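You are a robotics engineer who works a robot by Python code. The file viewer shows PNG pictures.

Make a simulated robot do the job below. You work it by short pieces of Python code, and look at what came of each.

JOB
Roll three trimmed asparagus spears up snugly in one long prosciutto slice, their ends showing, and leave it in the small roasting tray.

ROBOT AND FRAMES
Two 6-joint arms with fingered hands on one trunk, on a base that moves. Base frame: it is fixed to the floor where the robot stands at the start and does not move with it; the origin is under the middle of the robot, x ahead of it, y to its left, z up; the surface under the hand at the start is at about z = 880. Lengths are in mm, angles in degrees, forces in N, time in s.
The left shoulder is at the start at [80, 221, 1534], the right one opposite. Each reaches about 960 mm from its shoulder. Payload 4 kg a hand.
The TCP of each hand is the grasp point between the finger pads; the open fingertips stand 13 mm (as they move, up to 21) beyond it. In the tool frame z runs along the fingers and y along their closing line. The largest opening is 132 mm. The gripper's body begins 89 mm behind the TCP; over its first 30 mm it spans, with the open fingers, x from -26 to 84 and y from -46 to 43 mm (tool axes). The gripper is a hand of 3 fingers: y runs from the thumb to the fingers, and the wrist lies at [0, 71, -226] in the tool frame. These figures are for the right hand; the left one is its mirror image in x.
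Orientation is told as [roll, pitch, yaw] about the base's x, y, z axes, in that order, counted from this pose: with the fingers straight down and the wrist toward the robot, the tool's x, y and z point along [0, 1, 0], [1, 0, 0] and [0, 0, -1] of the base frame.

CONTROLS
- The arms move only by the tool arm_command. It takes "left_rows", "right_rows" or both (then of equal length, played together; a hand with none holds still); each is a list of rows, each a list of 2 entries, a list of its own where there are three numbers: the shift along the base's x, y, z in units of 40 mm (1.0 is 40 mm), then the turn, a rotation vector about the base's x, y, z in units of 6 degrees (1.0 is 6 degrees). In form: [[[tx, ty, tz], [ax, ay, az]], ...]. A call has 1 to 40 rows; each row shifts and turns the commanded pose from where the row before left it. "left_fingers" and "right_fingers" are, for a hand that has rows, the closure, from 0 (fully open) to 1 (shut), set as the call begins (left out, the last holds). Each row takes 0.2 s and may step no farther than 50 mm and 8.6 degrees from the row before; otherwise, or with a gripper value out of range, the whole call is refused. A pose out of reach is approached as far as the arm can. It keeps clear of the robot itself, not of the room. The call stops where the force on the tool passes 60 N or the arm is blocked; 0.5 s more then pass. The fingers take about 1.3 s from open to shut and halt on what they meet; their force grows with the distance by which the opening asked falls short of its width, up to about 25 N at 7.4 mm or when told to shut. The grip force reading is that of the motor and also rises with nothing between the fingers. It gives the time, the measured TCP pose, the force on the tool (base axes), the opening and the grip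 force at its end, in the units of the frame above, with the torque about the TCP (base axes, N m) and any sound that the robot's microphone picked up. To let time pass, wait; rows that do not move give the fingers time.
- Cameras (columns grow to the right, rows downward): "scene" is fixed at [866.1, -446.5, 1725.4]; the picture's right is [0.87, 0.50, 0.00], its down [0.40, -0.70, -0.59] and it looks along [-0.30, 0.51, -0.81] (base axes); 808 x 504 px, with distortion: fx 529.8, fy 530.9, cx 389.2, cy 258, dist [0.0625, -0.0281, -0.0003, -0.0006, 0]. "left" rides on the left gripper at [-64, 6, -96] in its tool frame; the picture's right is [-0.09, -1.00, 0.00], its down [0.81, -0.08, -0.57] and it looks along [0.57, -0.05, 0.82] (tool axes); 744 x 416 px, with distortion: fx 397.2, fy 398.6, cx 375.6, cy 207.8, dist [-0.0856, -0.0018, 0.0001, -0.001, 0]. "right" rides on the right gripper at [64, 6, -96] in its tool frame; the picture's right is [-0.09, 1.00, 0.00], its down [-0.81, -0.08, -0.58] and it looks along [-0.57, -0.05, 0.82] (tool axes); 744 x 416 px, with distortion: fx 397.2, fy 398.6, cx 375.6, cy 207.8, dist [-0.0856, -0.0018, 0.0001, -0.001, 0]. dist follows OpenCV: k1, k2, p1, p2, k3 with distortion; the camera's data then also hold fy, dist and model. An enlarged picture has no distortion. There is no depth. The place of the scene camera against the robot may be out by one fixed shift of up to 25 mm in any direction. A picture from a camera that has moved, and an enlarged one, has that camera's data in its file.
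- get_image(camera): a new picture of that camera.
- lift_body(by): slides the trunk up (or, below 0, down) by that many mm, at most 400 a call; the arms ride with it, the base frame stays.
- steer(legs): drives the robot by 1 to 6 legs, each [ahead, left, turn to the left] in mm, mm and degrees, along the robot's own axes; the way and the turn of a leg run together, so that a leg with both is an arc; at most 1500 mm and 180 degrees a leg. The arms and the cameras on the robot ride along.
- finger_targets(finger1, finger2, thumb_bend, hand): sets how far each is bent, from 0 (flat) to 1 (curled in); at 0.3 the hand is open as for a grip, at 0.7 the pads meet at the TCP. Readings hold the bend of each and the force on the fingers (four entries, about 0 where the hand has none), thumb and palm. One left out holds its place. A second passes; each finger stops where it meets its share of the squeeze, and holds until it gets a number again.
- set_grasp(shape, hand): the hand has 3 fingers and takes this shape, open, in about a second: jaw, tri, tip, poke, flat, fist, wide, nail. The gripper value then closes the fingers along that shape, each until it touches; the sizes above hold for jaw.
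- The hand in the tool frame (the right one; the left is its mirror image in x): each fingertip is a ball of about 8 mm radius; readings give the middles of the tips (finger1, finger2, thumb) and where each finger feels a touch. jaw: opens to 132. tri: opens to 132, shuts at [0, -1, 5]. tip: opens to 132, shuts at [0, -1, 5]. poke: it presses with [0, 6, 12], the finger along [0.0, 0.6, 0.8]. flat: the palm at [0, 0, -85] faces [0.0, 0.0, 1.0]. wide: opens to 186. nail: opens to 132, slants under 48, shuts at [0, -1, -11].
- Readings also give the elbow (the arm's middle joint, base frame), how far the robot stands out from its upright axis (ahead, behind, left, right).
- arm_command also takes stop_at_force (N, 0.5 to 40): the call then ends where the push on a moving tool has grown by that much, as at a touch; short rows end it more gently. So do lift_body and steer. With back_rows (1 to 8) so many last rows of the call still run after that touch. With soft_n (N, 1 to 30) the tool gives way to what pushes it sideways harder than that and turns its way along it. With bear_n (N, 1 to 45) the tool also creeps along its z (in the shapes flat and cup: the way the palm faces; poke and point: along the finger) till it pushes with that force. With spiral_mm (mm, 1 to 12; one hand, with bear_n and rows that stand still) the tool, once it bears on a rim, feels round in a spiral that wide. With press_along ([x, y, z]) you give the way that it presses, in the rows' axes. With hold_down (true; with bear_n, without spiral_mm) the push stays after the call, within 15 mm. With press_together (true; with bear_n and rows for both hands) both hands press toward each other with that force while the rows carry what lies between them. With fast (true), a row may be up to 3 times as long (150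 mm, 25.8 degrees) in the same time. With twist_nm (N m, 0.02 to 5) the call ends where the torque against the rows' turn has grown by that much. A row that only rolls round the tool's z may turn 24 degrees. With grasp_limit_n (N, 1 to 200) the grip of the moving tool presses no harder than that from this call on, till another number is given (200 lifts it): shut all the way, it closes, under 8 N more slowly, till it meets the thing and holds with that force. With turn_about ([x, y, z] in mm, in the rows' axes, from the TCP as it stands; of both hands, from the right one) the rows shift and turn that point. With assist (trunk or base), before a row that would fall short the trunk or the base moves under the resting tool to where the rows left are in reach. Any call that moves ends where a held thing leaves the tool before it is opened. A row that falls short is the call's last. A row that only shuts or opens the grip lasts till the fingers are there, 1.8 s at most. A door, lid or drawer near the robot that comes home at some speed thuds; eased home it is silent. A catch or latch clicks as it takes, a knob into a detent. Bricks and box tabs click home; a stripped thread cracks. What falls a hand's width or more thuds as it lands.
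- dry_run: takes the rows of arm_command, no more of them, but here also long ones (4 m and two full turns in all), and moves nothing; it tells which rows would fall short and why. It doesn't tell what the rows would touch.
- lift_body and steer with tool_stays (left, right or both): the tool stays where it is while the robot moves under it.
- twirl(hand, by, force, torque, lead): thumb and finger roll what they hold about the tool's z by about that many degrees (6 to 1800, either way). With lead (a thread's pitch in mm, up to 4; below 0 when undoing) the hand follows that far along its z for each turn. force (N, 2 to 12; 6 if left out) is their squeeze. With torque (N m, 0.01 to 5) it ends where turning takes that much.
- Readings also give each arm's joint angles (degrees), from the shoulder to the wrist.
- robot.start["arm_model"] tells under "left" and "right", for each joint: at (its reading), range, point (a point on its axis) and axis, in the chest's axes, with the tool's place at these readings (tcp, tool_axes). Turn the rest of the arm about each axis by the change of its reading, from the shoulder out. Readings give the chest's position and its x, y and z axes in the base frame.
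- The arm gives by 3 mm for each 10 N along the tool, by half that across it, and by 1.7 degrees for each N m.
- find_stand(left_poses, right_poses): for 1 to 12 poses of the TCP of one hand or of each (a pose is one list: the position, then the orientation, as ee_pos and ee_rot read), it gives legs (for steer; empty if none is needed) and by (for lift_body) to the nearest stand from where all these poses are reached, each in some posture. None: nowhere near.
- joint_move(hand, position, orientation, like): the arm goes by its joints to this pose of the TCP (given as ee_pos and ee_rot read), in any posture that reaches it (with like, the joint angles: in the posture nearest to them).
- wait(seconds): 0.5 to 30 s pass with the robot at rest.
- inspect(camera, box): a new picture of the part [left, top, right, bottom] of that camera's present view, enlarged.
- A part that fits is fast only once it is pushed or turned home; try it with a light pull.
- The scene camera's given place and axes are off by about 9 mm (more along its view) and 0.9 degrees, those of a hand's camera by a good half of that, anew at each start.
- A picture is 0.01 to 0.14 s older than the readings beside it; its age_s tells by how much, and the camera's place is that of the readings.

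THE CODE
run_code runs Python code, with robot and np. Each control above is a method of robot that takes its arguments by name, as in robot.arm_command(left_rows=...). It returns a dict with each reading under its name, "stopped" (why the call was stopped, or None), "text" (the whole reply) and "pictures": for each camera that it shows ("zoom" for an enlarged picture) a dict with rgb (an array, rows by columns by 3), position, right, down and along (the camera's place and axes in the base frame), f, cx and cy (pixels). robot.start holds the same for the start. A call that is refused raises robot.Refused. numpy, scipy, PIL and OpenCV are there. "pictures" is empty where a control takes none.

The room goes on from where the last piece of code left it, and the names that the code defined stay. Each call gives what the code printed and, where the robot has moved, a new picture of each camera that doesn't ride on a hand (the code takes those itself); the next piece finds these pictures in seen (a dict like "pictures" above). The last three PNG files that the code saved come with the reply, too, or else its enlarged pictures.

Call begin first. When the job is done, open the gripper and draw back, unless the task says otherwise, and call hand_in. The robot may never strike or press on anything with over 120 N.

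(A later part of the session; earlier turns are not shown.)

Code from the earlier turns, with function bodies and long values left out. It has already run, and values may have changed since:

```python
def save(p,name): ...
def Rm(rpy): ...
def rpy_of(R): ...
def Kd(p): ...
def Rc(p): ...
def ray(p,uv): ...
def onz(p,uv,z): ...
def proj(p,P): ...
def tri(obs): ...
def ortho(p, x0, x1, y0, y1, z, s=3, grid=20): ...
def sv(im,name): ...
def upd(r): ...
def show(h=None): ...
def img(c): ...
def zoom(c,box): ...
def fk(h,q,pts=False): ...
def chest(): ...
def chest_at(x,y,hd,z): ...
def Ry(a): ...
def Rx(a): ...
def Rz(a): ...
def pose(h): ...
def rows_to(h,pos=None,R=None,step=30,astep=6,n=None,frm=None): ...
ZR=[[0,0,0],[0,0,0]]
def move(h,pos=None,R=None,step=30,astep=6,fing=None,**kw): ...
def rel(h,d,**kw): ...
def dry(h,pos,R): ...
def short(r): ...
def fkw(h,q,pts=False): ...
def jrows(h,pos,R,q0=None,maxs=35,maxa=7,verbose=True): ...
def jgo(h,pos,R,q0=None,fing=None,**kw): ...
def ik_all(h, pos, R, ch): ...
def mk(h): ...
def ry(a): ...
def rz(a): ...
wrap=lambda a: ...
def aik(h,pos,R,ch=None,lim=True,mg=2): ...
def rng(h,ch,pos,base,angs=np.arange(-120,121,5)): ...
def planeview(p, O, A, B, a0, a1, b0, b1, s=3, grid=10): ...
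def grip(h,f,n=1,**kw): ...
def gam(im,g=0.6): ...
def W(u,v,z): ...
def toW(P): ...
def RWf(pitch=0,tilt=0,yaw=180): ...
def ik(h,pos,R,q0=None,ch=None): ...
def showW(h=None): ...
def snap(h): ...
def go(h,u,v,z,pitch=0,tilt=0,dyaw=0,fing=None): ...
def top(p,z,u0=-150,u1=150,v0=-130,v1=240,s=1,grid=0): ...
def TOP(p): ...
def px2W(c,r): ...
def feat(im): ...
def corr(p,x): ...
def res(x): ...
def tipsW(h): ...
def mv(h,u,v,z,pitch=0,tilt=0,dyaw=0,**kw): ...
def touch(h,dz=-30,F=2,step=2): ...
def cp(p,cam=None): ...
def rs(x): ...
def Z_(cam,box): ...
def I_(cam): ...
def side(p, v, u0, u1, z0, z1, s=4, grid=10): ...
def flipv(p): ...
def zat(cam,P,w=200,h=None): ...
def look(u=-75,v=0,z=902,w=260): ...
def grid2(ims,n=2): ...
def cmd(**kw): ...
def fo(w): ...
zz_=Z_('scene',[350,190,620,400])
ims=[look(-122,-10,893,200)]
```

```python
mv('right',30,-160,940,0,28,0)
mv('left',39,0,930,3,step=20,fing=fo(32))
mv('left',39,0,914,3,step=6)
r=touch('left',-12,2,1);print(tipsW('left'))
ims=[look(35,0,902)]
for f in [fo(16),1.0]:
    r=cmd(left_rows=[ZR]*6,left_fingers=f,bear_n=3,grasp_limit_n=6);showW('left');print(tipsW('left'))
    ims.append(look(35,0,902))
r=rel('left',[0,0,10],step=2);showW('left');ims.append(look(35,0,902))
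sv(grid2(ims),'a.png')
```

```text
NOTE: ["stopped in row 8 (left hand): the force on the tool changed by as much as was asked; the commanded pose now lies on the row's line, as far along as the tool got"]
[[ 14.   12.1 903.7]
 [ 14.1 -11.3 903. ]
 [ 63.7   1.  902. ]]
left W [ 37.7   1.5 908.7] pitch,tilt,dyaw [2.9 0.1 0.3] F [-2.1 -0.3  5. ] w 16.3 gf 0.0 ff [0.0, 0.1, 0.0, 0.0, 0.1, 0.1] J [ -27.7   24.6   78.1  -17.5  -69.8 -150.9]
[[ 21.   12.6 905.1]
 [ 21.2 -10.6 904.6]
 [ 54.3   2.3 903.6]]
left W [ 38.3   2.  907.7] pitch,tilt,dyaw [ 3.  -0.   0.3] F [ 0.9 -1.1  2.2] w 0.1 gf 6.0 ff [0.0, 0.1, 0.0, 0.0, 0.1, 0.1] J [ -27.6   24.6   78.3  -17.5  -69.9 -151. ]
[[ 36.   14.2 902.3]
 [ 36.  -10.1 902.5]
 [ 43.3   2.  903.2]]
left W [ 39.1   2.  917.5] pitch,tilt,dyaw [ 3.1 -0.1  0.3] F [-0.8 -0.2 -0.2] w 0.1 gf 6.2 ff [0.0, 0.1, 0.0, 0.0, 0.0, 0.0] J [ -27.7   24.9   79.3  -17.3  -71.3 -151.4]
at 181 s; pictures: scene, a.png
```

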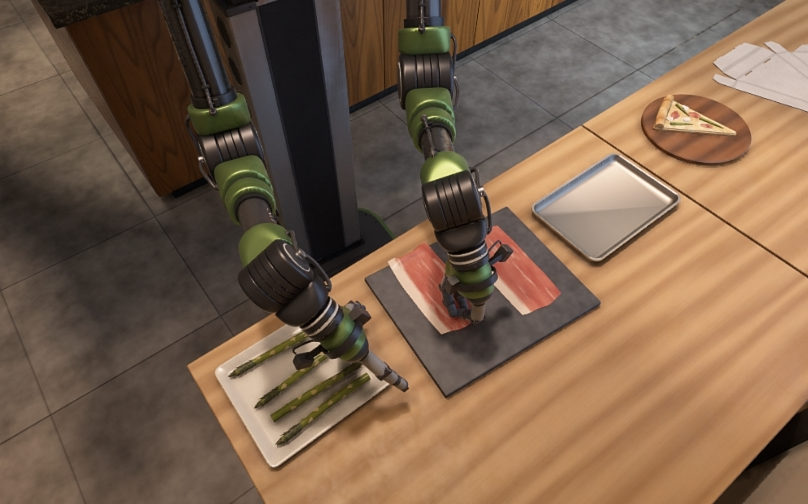

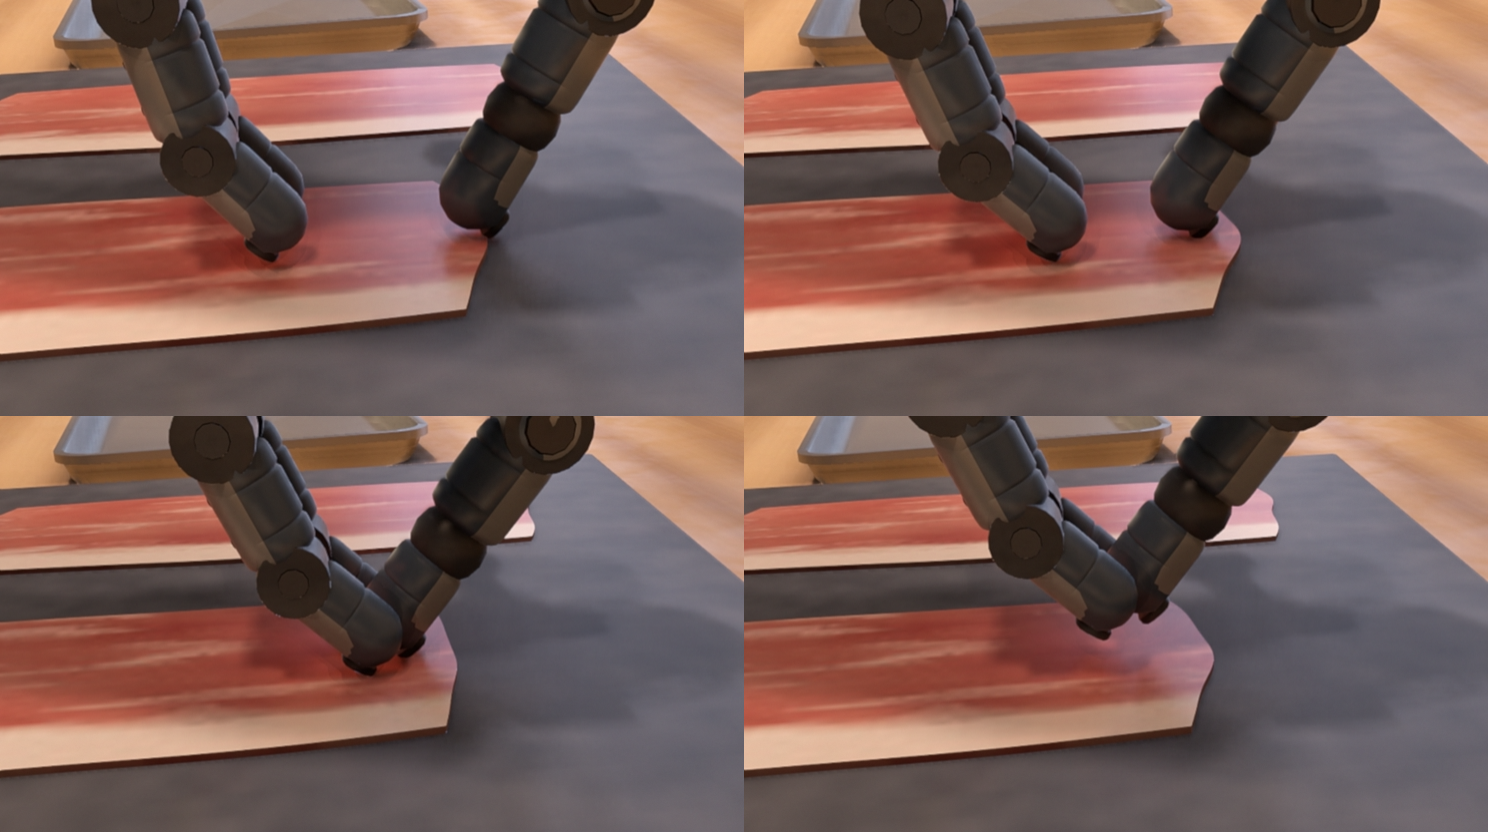

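```python
mv('left',39,0,960,2,step=15,fing=fo(70))
p=I_('left');sv(top(p,895,0,100,-60,60,s=6,grid=10),'o.png')
save(Z_('scene',[380,210,530,370]),'s.png')
```

```text
at 184 s; pictures: scene, o.png, s.png
```

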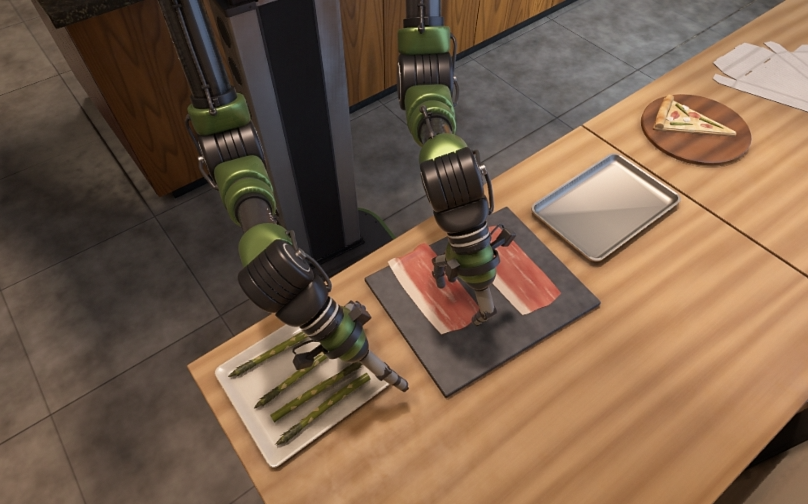

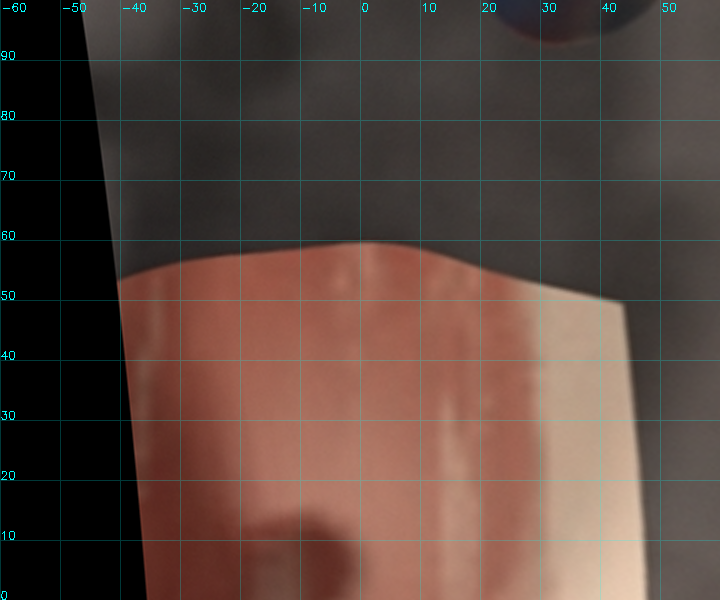

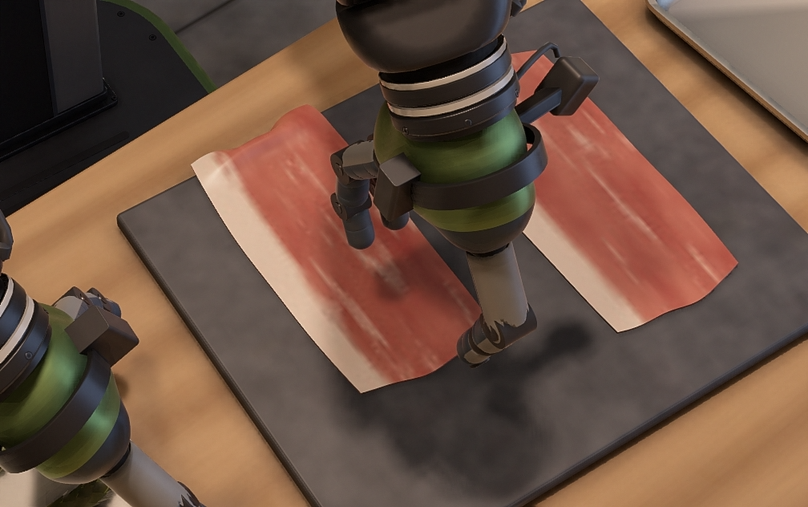

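```python
mv('left',41,0,925,4,step=15,fing=fo(32))
mv('left',41,0,914,4,step=6)
r=touch('left',-12,2,1)
r=cmd(left_rows=[ZR]*5,bear_n=5);print(tipsW('left'))
ims=[look(35,0,902)]
for f in [fo(22),fo(12),1.0]:
    r=cmd(left_rows=[ZR]*4,left_fingers=f,bear_n=5,grasp_limit_n=6);showW('left');print(tipsW('left'))
    ims.append(look(35,0,902))
sv(grid2(ims),'a.png')
```

```text
NOTE: ["stopped in row 9 (left hand): the force on the tool changed by as much as was asked; the commanded pose now lies on the row's line, as far along as the tool got"]
[[ 16.   12.  905.8]
 [ 16.2 -11.5 905.7]
 [ 64.8  -0.2 902.8]]
left W [ 39.4  -0.4 907.5] pitch,tilt,dyaw [ 4.2 -0.3 -0.2] F [-4.1  0.9  8.9] w 21.0 gf 0.1 ff [0.1, 0.1, 0.0, 0.0, 7.8, 0.0] J [ -27.3   25.7   76.5  -16.2  -70.1 -151.6]
[[ 20.1  11.8 903.4]
 [ 19.9 -12.4 903.8]
 [ 58.8  -0.3 901.8]]
left W [ 38.9  -0.4 907.1] pitch,tilt,dyaw [ 4.2 -0.4 -0.2] F [-3.1  0.3  9.5] w 11.5 gf 0.1 ff [0.0, 0.0, 0.0, 0.0, 7.8, 0.0] J [ -27.3   25.7   76.5  -16.2  -70.1 -151.6]
[[ 25.4  11.9 903.2]
 [ 24.3 -12.2 902.6]
 [ 52.9  -0.9 901.9]]
left W [ 41.2  -0.2 907. ] pitch,tilt,dyaw [ 4.2 -0.2 -0.2] F [-0.2 -0.5  5.5] w 0.0 gf 5.9 ff [0.0, 0.1, 0.0, 0.0, 0.1, 0.0] J [ -27.2   25.8   76.5  -16.1  -70.2 -151.7]
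[[ 37.4  12.6 901.1]
 [ 35.6 -12.  902. ]
 [ 44.4  -0.4 901.9]]
at 196 s; pictures: scene, a.png
```

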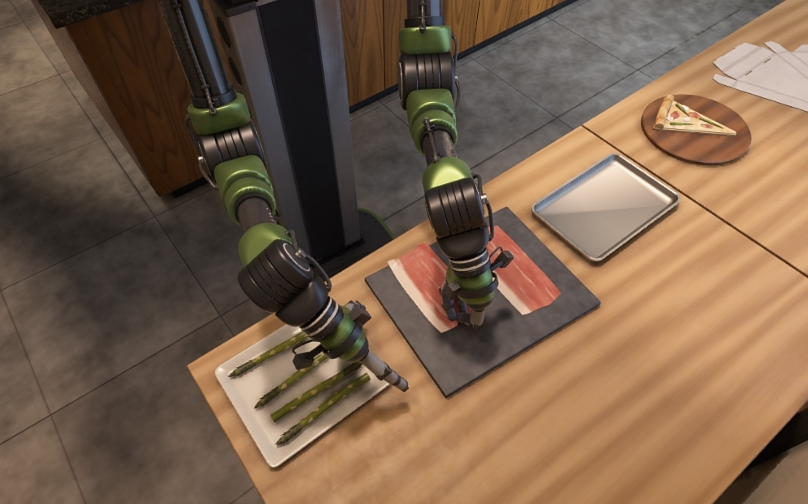

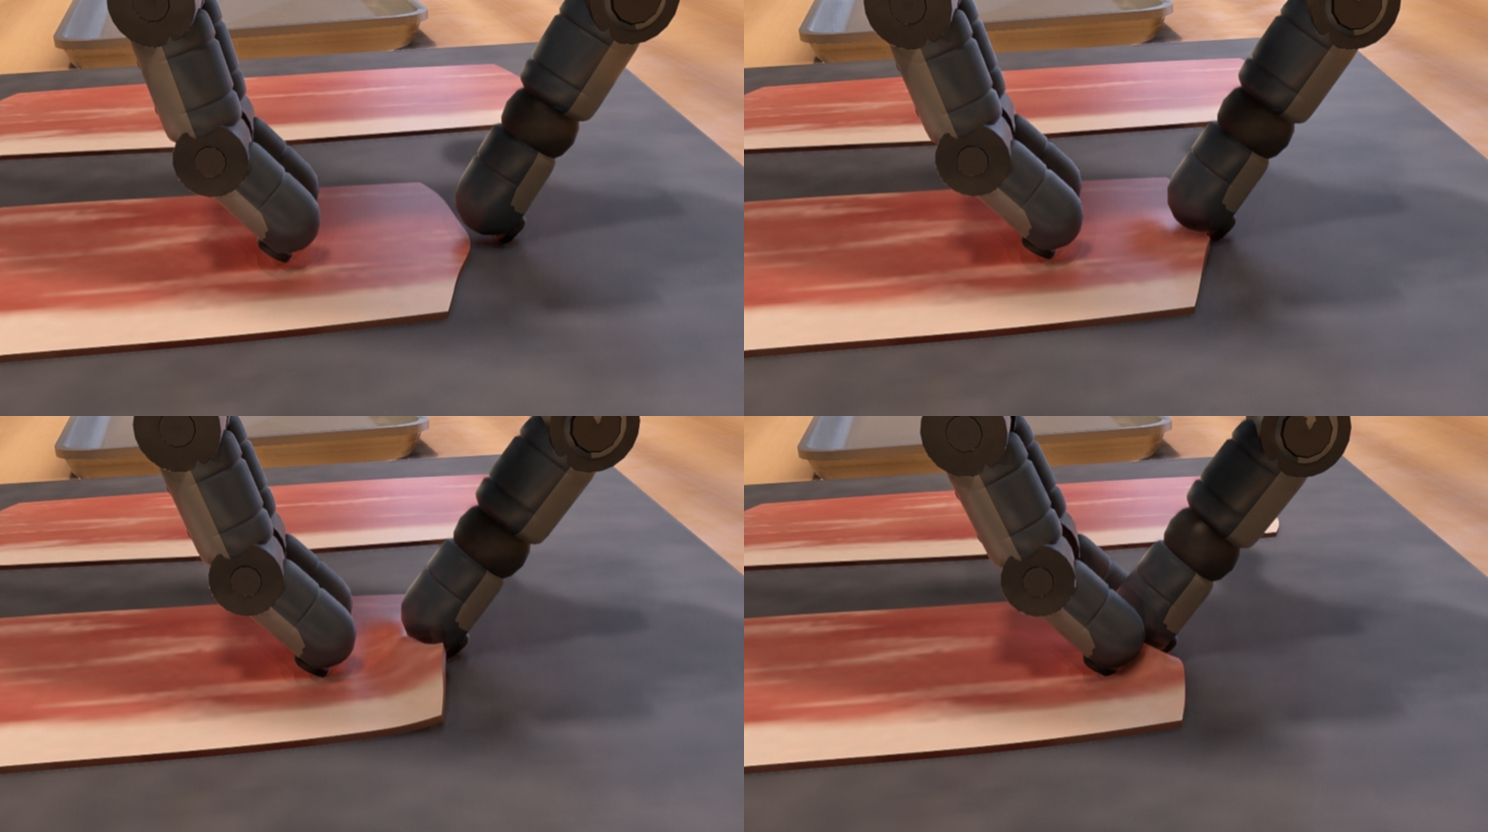

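```python
cmd(left_rows=[[[0,0,0.1],[0,0,0]]]*3,left_fingers=fo(14))
mv('left',39,0,950,0,step=10)
mv('left',-40,0,990,0,step=20,fing=fo(90))
mv('right',-120,-150,935,0,28,0)
p=I_('left');sv(top(p,895,-160,100,-70,70,s=3.5,grid=10),'o.png')
sv(look(-115,0,897,260),'a.png')
save(Z_('scene',[370,210,530,370]),'s.png')
```

```text
at 202 s; pictures: scene, o.png, a.png, s.png
```

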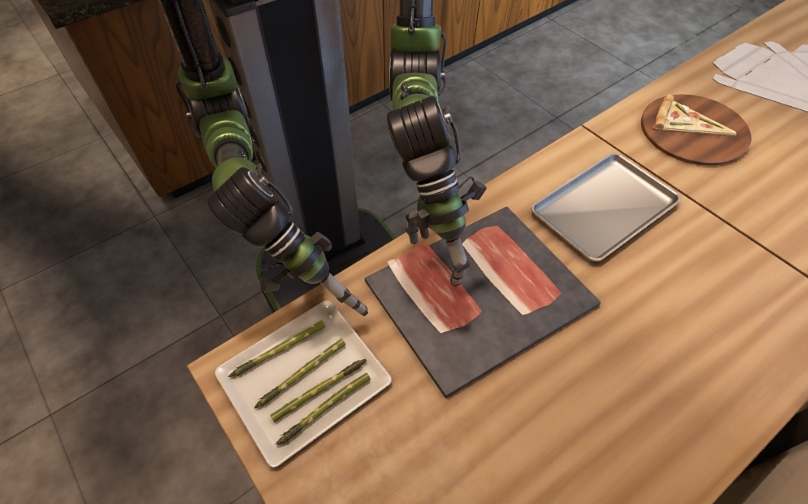

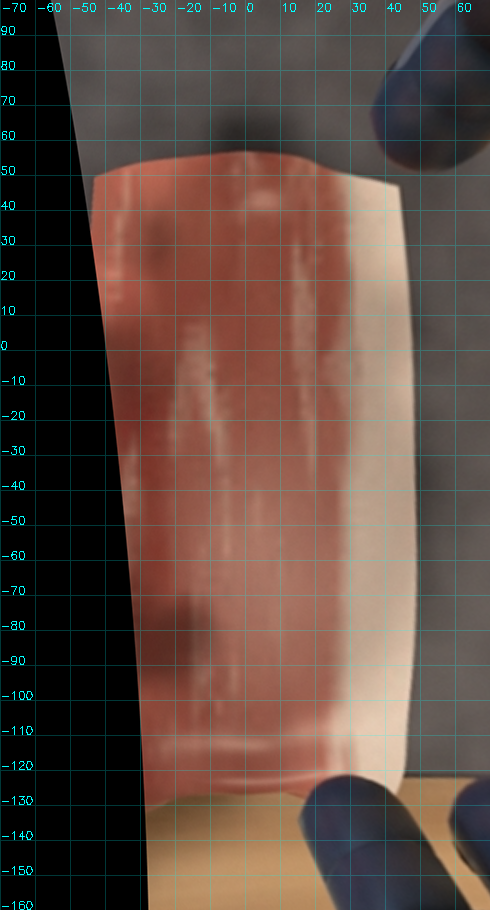

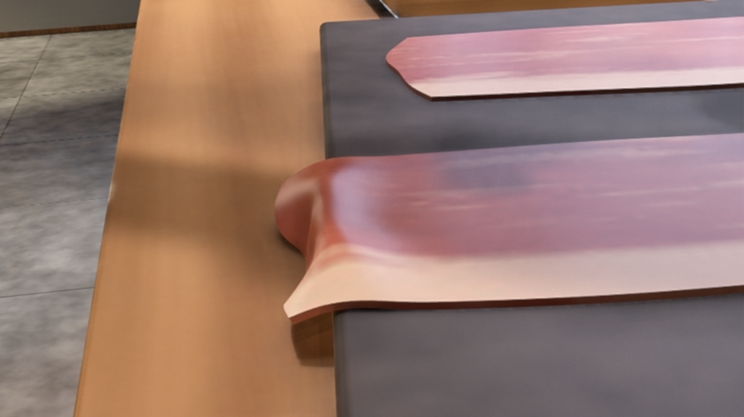

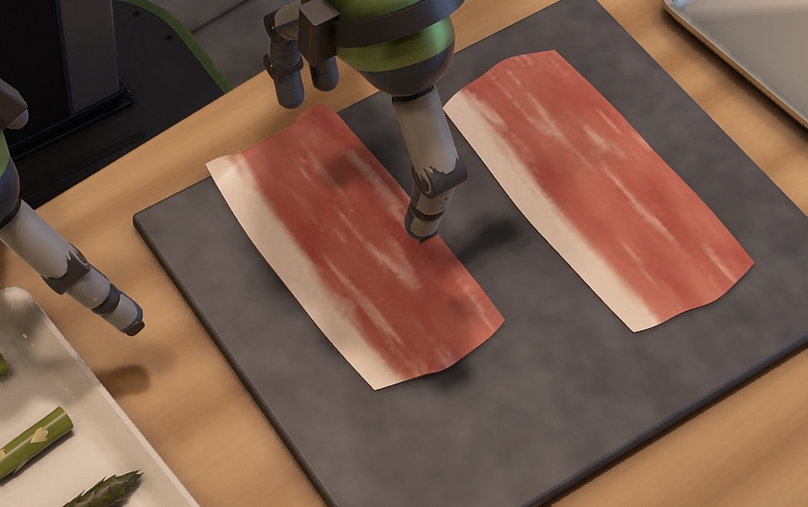

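```python
mv('left',-123,0,935,-6,step=20,fing=fo(34))
mv('left',-123,0,912,-6,step=6)
r=touch('left',-14,2,1)
r=cmd(left_rows=[ZR]*3,bear_n=3);print(tipsW('left'))
ims=[look(-118,0,902)]
for f in [fo(18),1.0]:
    r=cmd(left_rows=[ZR]*6,left_fingers=f,bear_n=3,grasp_limit_n=6);showW('left');print(tipsW('left'))
    ims.append(look(-118,0,902))
r=rel('left',[0,0,12],step=2);showW('left');ims.append(look(-118,0,902))
sv(grid2(ims),'a.png')
```

```text
NOTE: ["stopped in row 10 (left hand): the force on the tool changed by as much as was asked; the commanded pose now lies on the row's line, as far along as the tool go"]
[[-148.    10.5  895.4]
 [-147.5  -14.   895.4]
 [ -97.1   -2.2  902.4]]
left W [-123.1    0.2  905.2] pitch,tilt,dyaw [-6.  -0.3 -0.1] F [-1.4  0.6  4.3] w 16.1 gf 0.7 ff [0.0, 0.0, 0.0, 0.1, 0.1, 0.0] J [ -41.8   -0.5  109.   -29.8  -73.  -138.8]
[[-136.5   12.4  898.6]
 [-136.7  -11.6  899.2]
 [-106.3   -0.4  903.8]]
left W [-123.     0.1  904.8] pitch,tilt,dyaw [-6.1 -0.3 -0.1] F [0.9 0.2 4.4] w 9.9 gf 6.0 ff [0.1, 0.0, 0.1, 0.0, 0.0, 0.0] J [ -41.8   -0.5  108.9  -29.8  -72.9 -138.7]
[[-130.4   11.8  899.6]
 [-131.5  -12.5  899.6]
 [-111.2   -0.4  904.8]]
left W [-123.1   -0.9  915.7] pitch,tilt,dyaw [-5.8 -0.4 -0.1] F [-0.1  0.5  0.4] w 5.0 gf 6.2 ff [0.0, 0.0, 0.0, 0.0, 0.1, 0.1] J [ -41.8   -0.1  110.4  -29.5  -74.5 -139.7]
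at 215 s; pictures: scene, a.png
```

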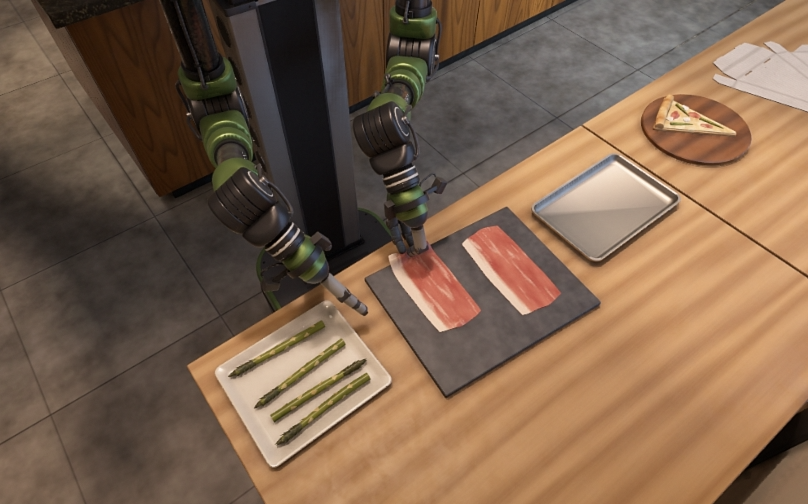

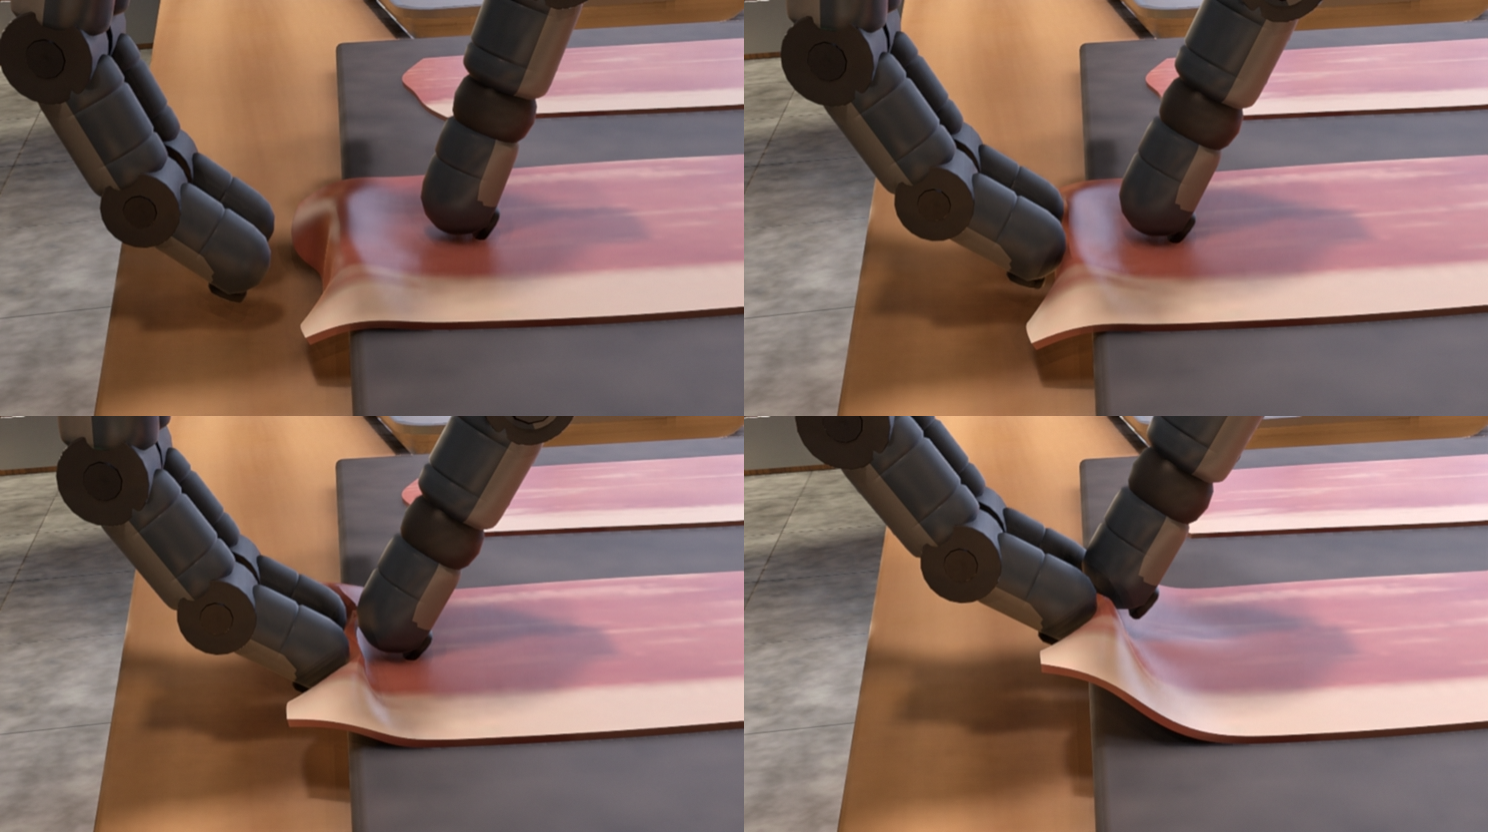

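```python
mv('left',-108,0,920,0,step=3)
ims=[look(-105,0,902)]
mv('left',-108,0,913,0,step=2)
ims.append(look(-105,0,902))
cmd(left_rows=[ZR]*2,left_fingers=fo(13))
r=touch('left',-9,2,1);print(tipsW('left'))
ims.append(look(-105,0,902))
r=cmd(left_rows=[ZR]*6,left_fingers=1.0,bear_n=3,grasp_limit_n=6);showW('left');print(tipsW('left'))
ims.append(look(-105,0,902))
sv(grid2(ims),'a.png')
```

```text
NOTE: ["stopped in row 9 (left hand): the force on the tool changed by as much as was asked; the commanded pose now lies on the row's line, as far along as the tool got"]
[[-122.6   11.4  902.9]
 [-122.8  -12.8  902.8]
 [ -92.4   -0.6  903.4]]
left W [-108.    -1.2  909.7] pitch,tilt,dyaw [-0.2 -0.1  0.3] F [ 1.  -1.   2.8] w 0.0 gf 6.4 ff [0.1, 0.1, 0.0, 0.0, 0.0, 0.0] J [ -38.3    4.3  105.6  -24.2  -77.3 -143.1]
[[-113.6   10.9  903.9]
 [-113.   -13.2  903.6]
 [ -97.3   -1.7  905. ]]
at 223 s; pictures: scene, a.png
```

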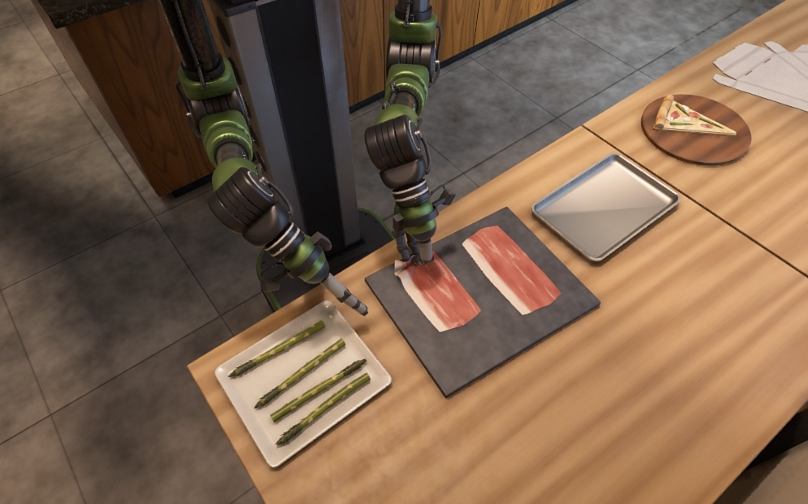

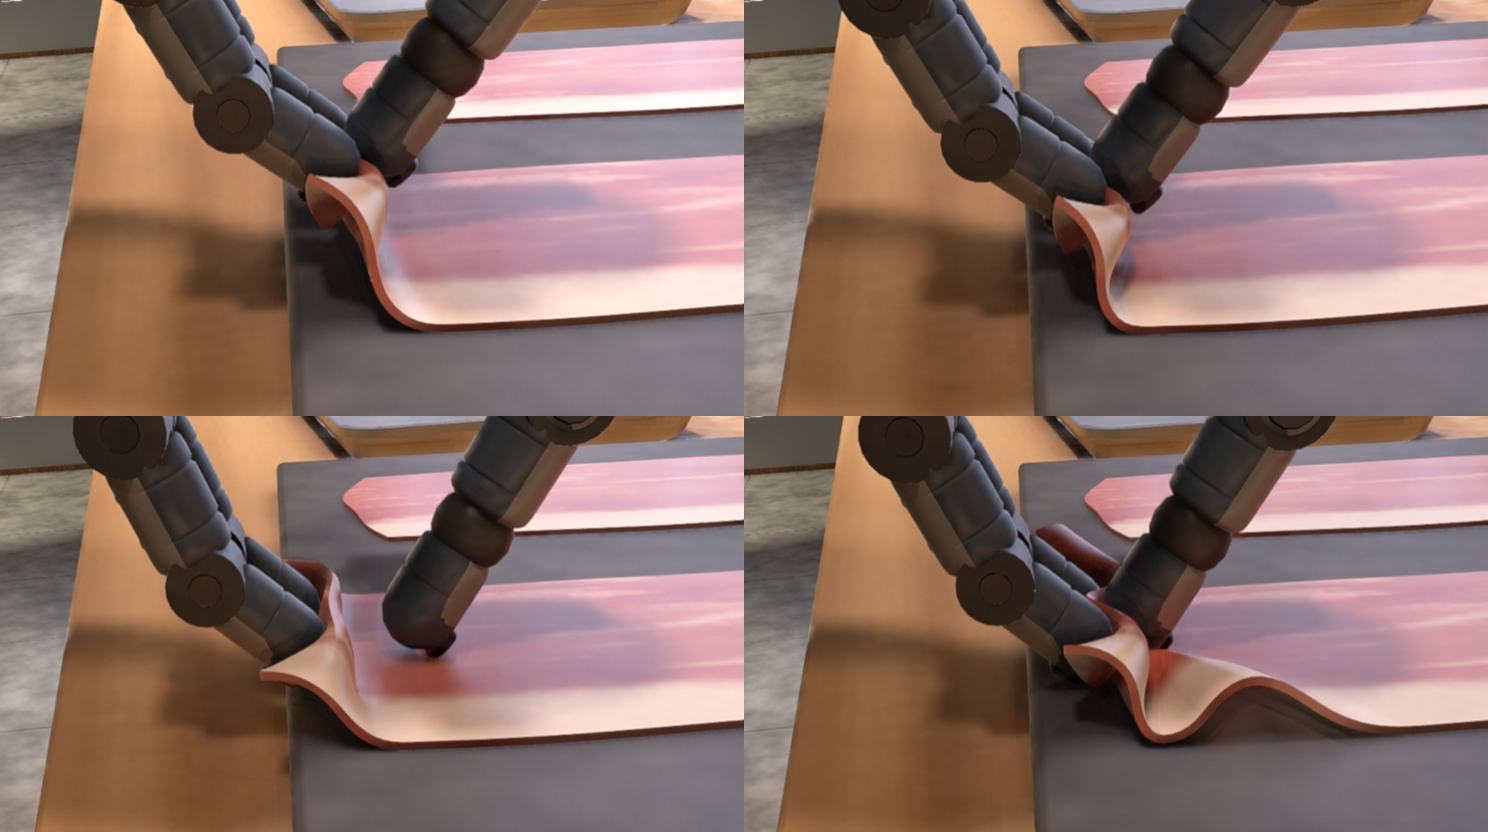

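```python
mv('left',-106,0,925,0,step=3);showW('left')
ims=[look(-100,0,912)]
mv('left',-80,0,965,0,step=5);showW('left')
ims.append(look(-80,0,930,340));ims.append(flipv(I_('left')))
sv(grid2(ims),'a.png')
```

```text
left W [-105.2    1.5  923.4] pitch,tilt,dyaw [ 0.   0.  -0.3] F [-0.2  0.7  0.2] w 0.0 gf 5.9 ff [0.0, 0.1, 0.1, 0.0, 0.0, 0.1] J [ -37.8    5.   107.3  -23.5  -79.4 -145. ]
left W [-79.6  -0.2 963.4] pitch,tilt,dyaw [0.  0.1 0.3] F [0.  0.6 0.2] w 0.0 gf 6.4 ff [0.0, 0.1, 0.0, 0.0, 0.1, 0.1] J [ -35.9   10.4  107.8  -22.3  -84.4 -148.5]
at 227 s; pictures: scene, a.png
```

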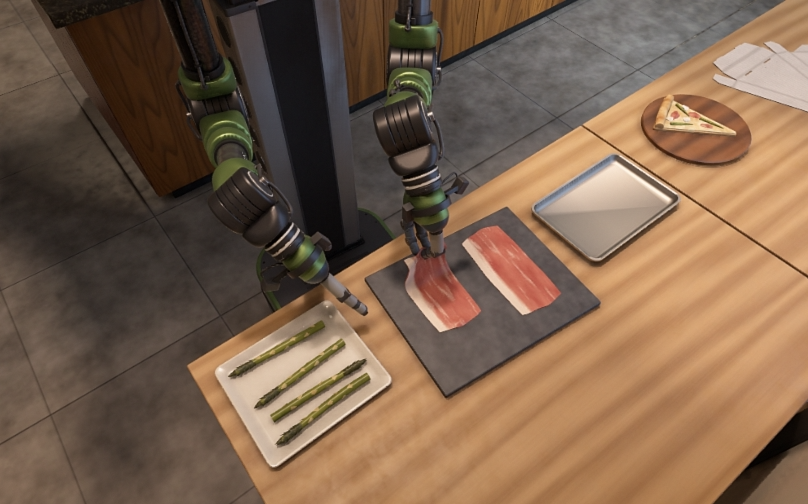

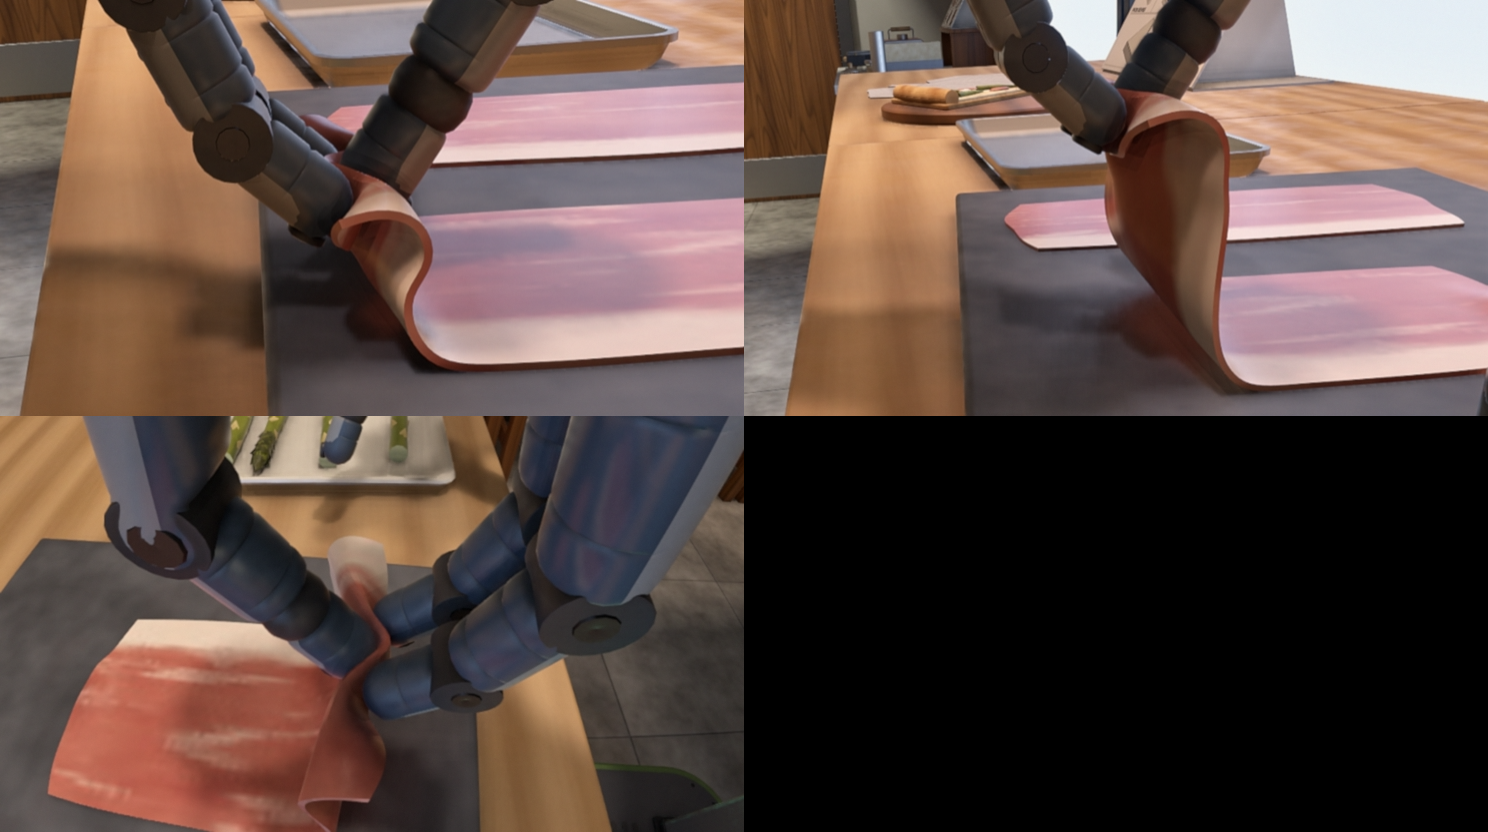

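```python
mv('right',-20,-230,985,0,28,0)
for u,z in [(-40,1010),(0,1050),(10,1092),(-85,1092)]:
    r=mv('left',u,0,z,0,step=8)
    if r['extra']: break
showW('left');ims=[flipv(I_('right'))]
if not r['extra']:
    for u,z in [(-80,1078),(-55,1055),(-20,1020)]:
        r=mv('left',u,0,z,0,step=5);ims.append(flipv(I_('right')))
sv(grid2(ims),'a.png')
```

```text
left W [ -84.5   -0.9 1093.7] pitch,tilt,dyaw [ 0.2  0.  -0.3] F [-0.   0.9 -0.6] w 0.0 gf 6.1 ff [0.0, 0.1, 0.1, 0.0, 0.0, 0.0] J [ -36.3   20.5  118.7  -22.8 -103.9 -156.7]
at 245 s; pictures: scene, a.png
```

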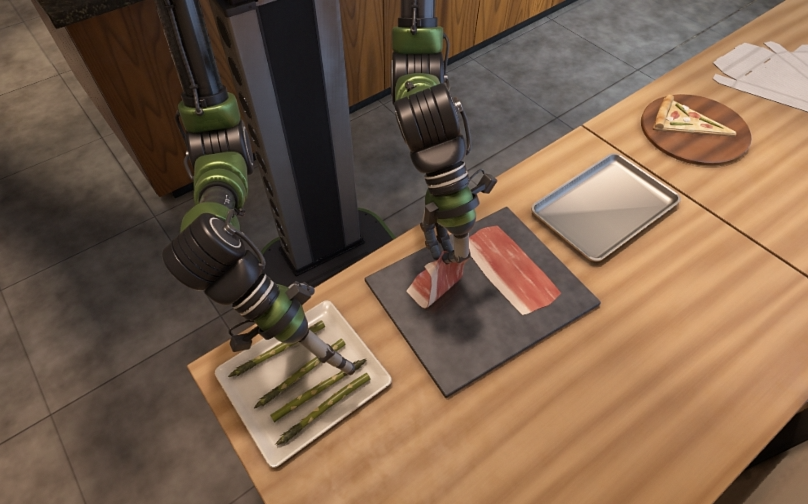

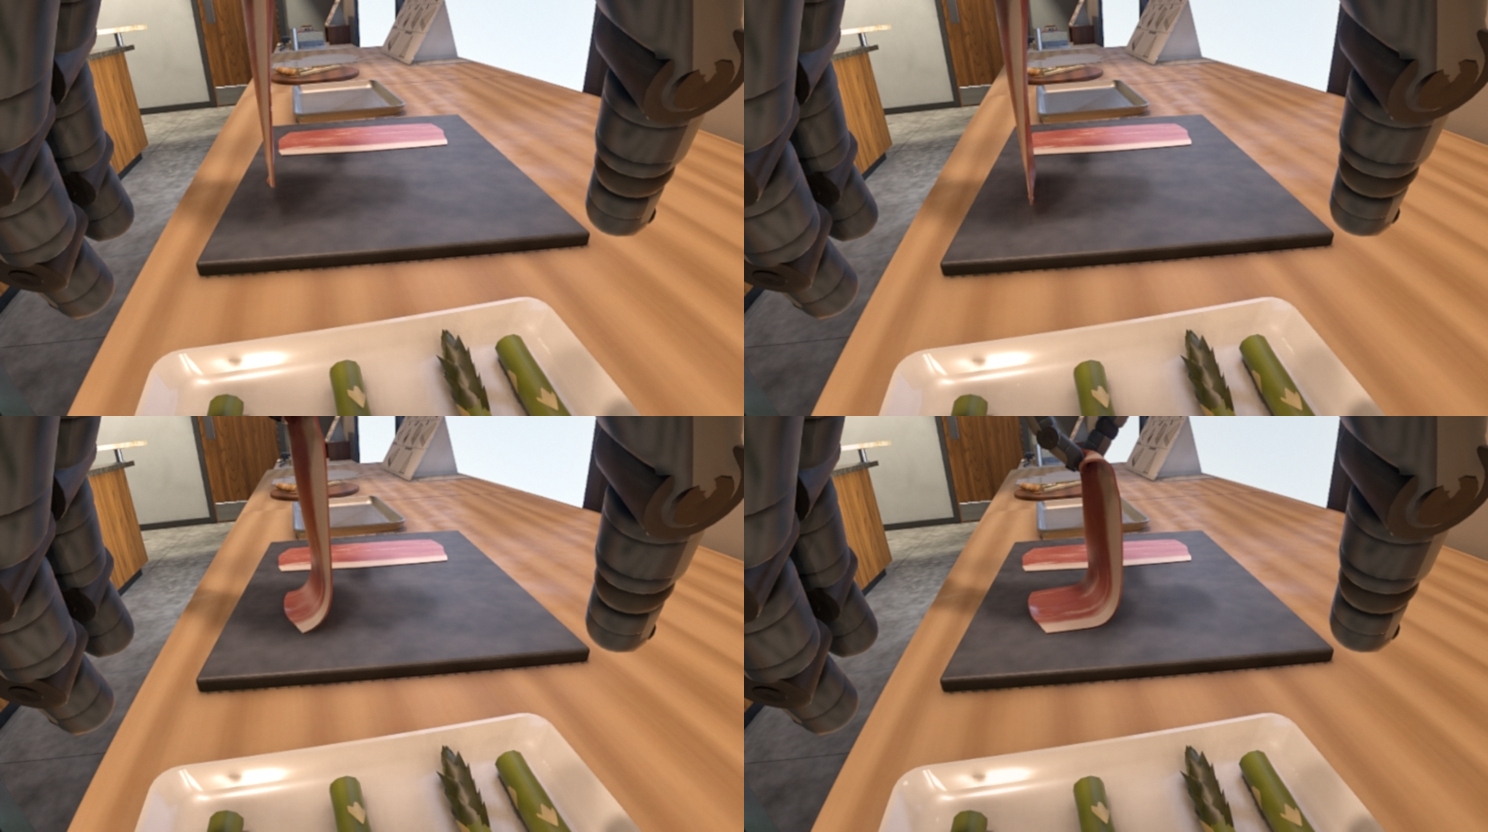

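```python
for u,z in [(40,965),(80,935),(102,922)]:
    r=mv('left',u,0,z,0,step=6)
    if r['extra']: break
mv('right',60,-160,940,0,28,0)
showW()
ims=[look(90,0,910,300)]
mv('left',100,0,914,0,step=3)
ims.append(look(90,0,910,300))
ims.append(flipv(I_('left')));ims.append(flipv(I_('right')))
sv(grid2(ims),'a.png')
```

```text
left W [100.8   0.1 922.1] pitch,tilt,dyaw [0.  0.  0.1] F [-1.   0.2 -0.9] w 0.0 gf 6.3 ff [0.0, 0.0, 0.1, 0.1, 0.0, 0.0] J [ -25.4   32.8   66.7  -18.   -63.3 -151.6]
right W [  58.2 -163.8  940. ] pitch,tilt,dyaw [ 0.  28.2  0. ] F [ 0.1 -0.  -0.3] w 131.1 gf 0.0 ff [0.0, 0.0, 0.0, 0.0, 0.1, 0.1] J [   9.1   17.1   89.7 -150.7   68.9    0.2]
at 255 s; pictures: scene, a.png
```

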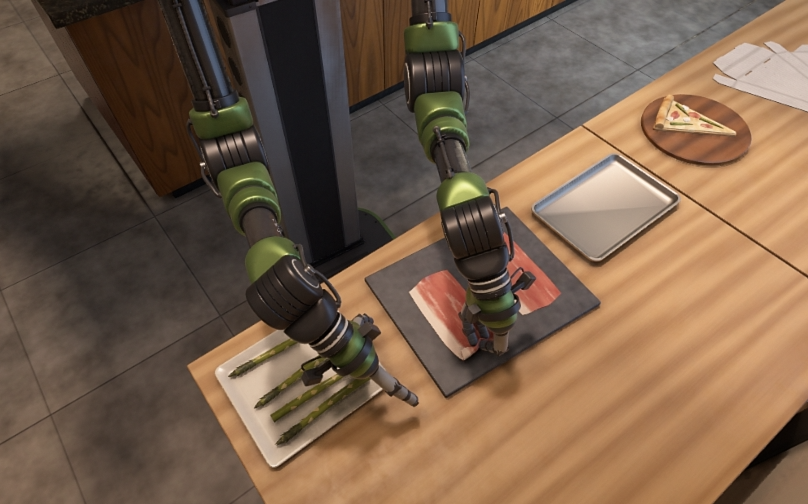

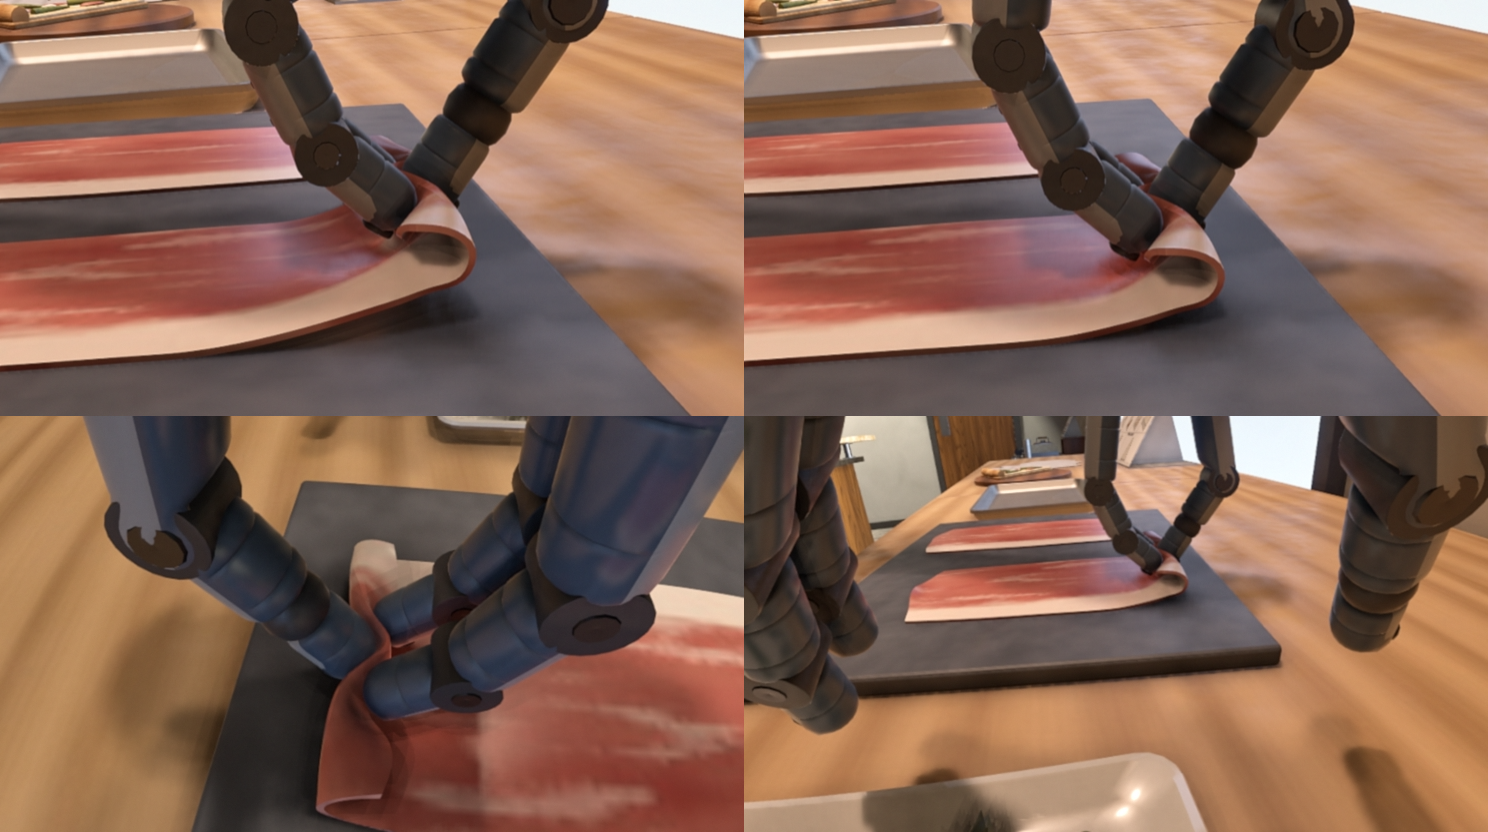

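```python
mv('left',88,0,916,0,step=3)
ims=[look(90,0,910,260)]
cmd(left_rows=[ZR]*3,left_fingers=fo(20))
ims.append(look(90,0,910,260))
cmd(left_rows=[ZR]*3,left_fingers=fo(50))
mv('left',92,0,960,0,step=6)
ims.append(look(90,0,910,260))
ims.append(flipv(I_('left')))
sv(grid2(ims),'a.png')
```

```text
at 261 s; pictures: scene, a.png
```

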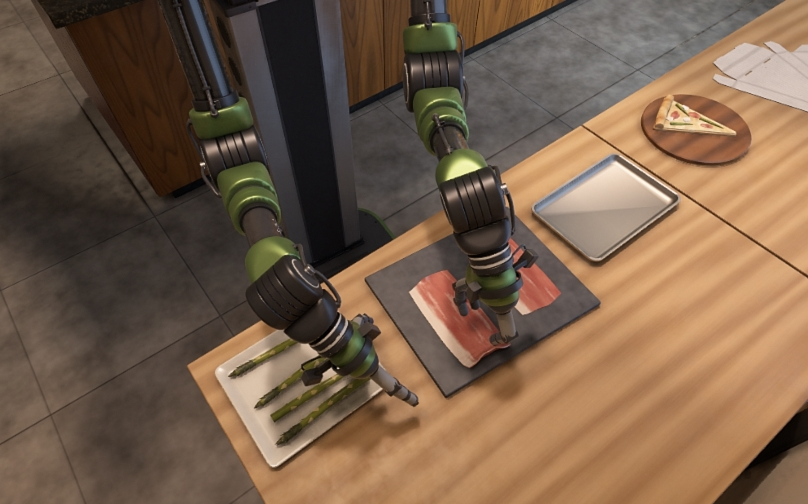

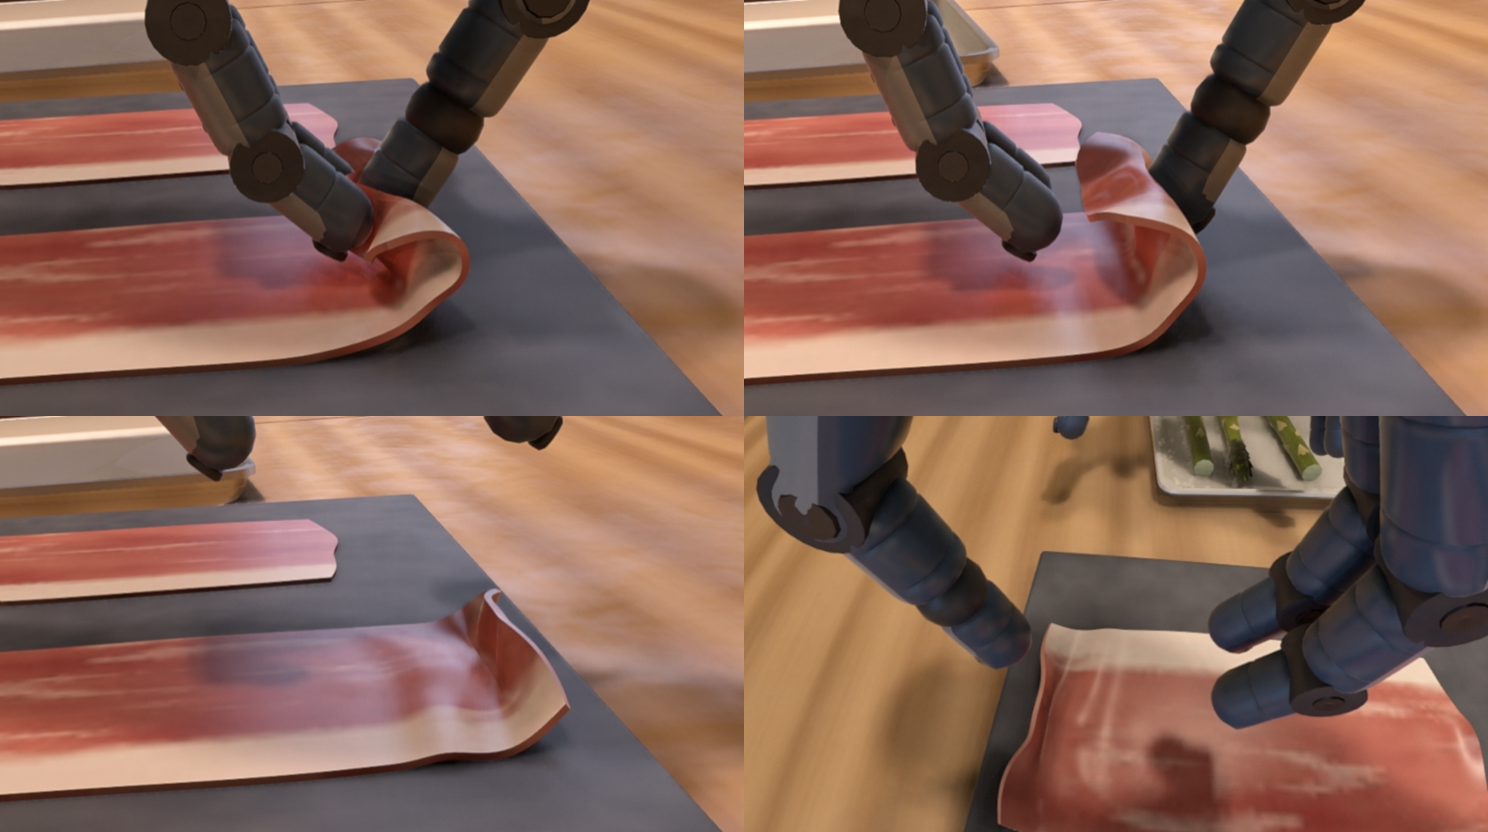

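```python
mv('left',40,40,1010,0,step=20,fing=fo(110))
pL=I_('left');pR=zat('right',W(90,0,905),300)
a=top(pL,895,-100,150,-70,70,s=3.2,grid=10)
b=side(pR,0,40,160,880,950,s=6)
sv(a,'o.png');sv(b,'a.png')
go('right',-50,-330,1080,0,28,0)
go('right',-150,-620,1080,0,20,-10)
showW()
```

```text
left W [  41.6   40.7 1008.8] pitch,tilt,dyaw [ 0.1 -0.1  0.3] F [-0.7 -0.   0.2] w 111.4 gf 0.1 ff [0.0, 0.0, 0.0, 0.0, 0.0, 0.0] J [ -24.1   24.7   95.   -15.4  -82.4 -158.9]
right W [-148.9 -618.9 1081.2] pitch,tilt,dyaw [ -0.1  19.8 -10.2] F [0.7 0.2 0.2] w 131.1 gf 0.1 ff [0.0, 0.0, 0.0, 0.1, 0.1, 0.1] J [  60.9   36.3   86.9   40.7 -105.3  153.9]
at 278 s; pictures: scene, o.png, a.png
```

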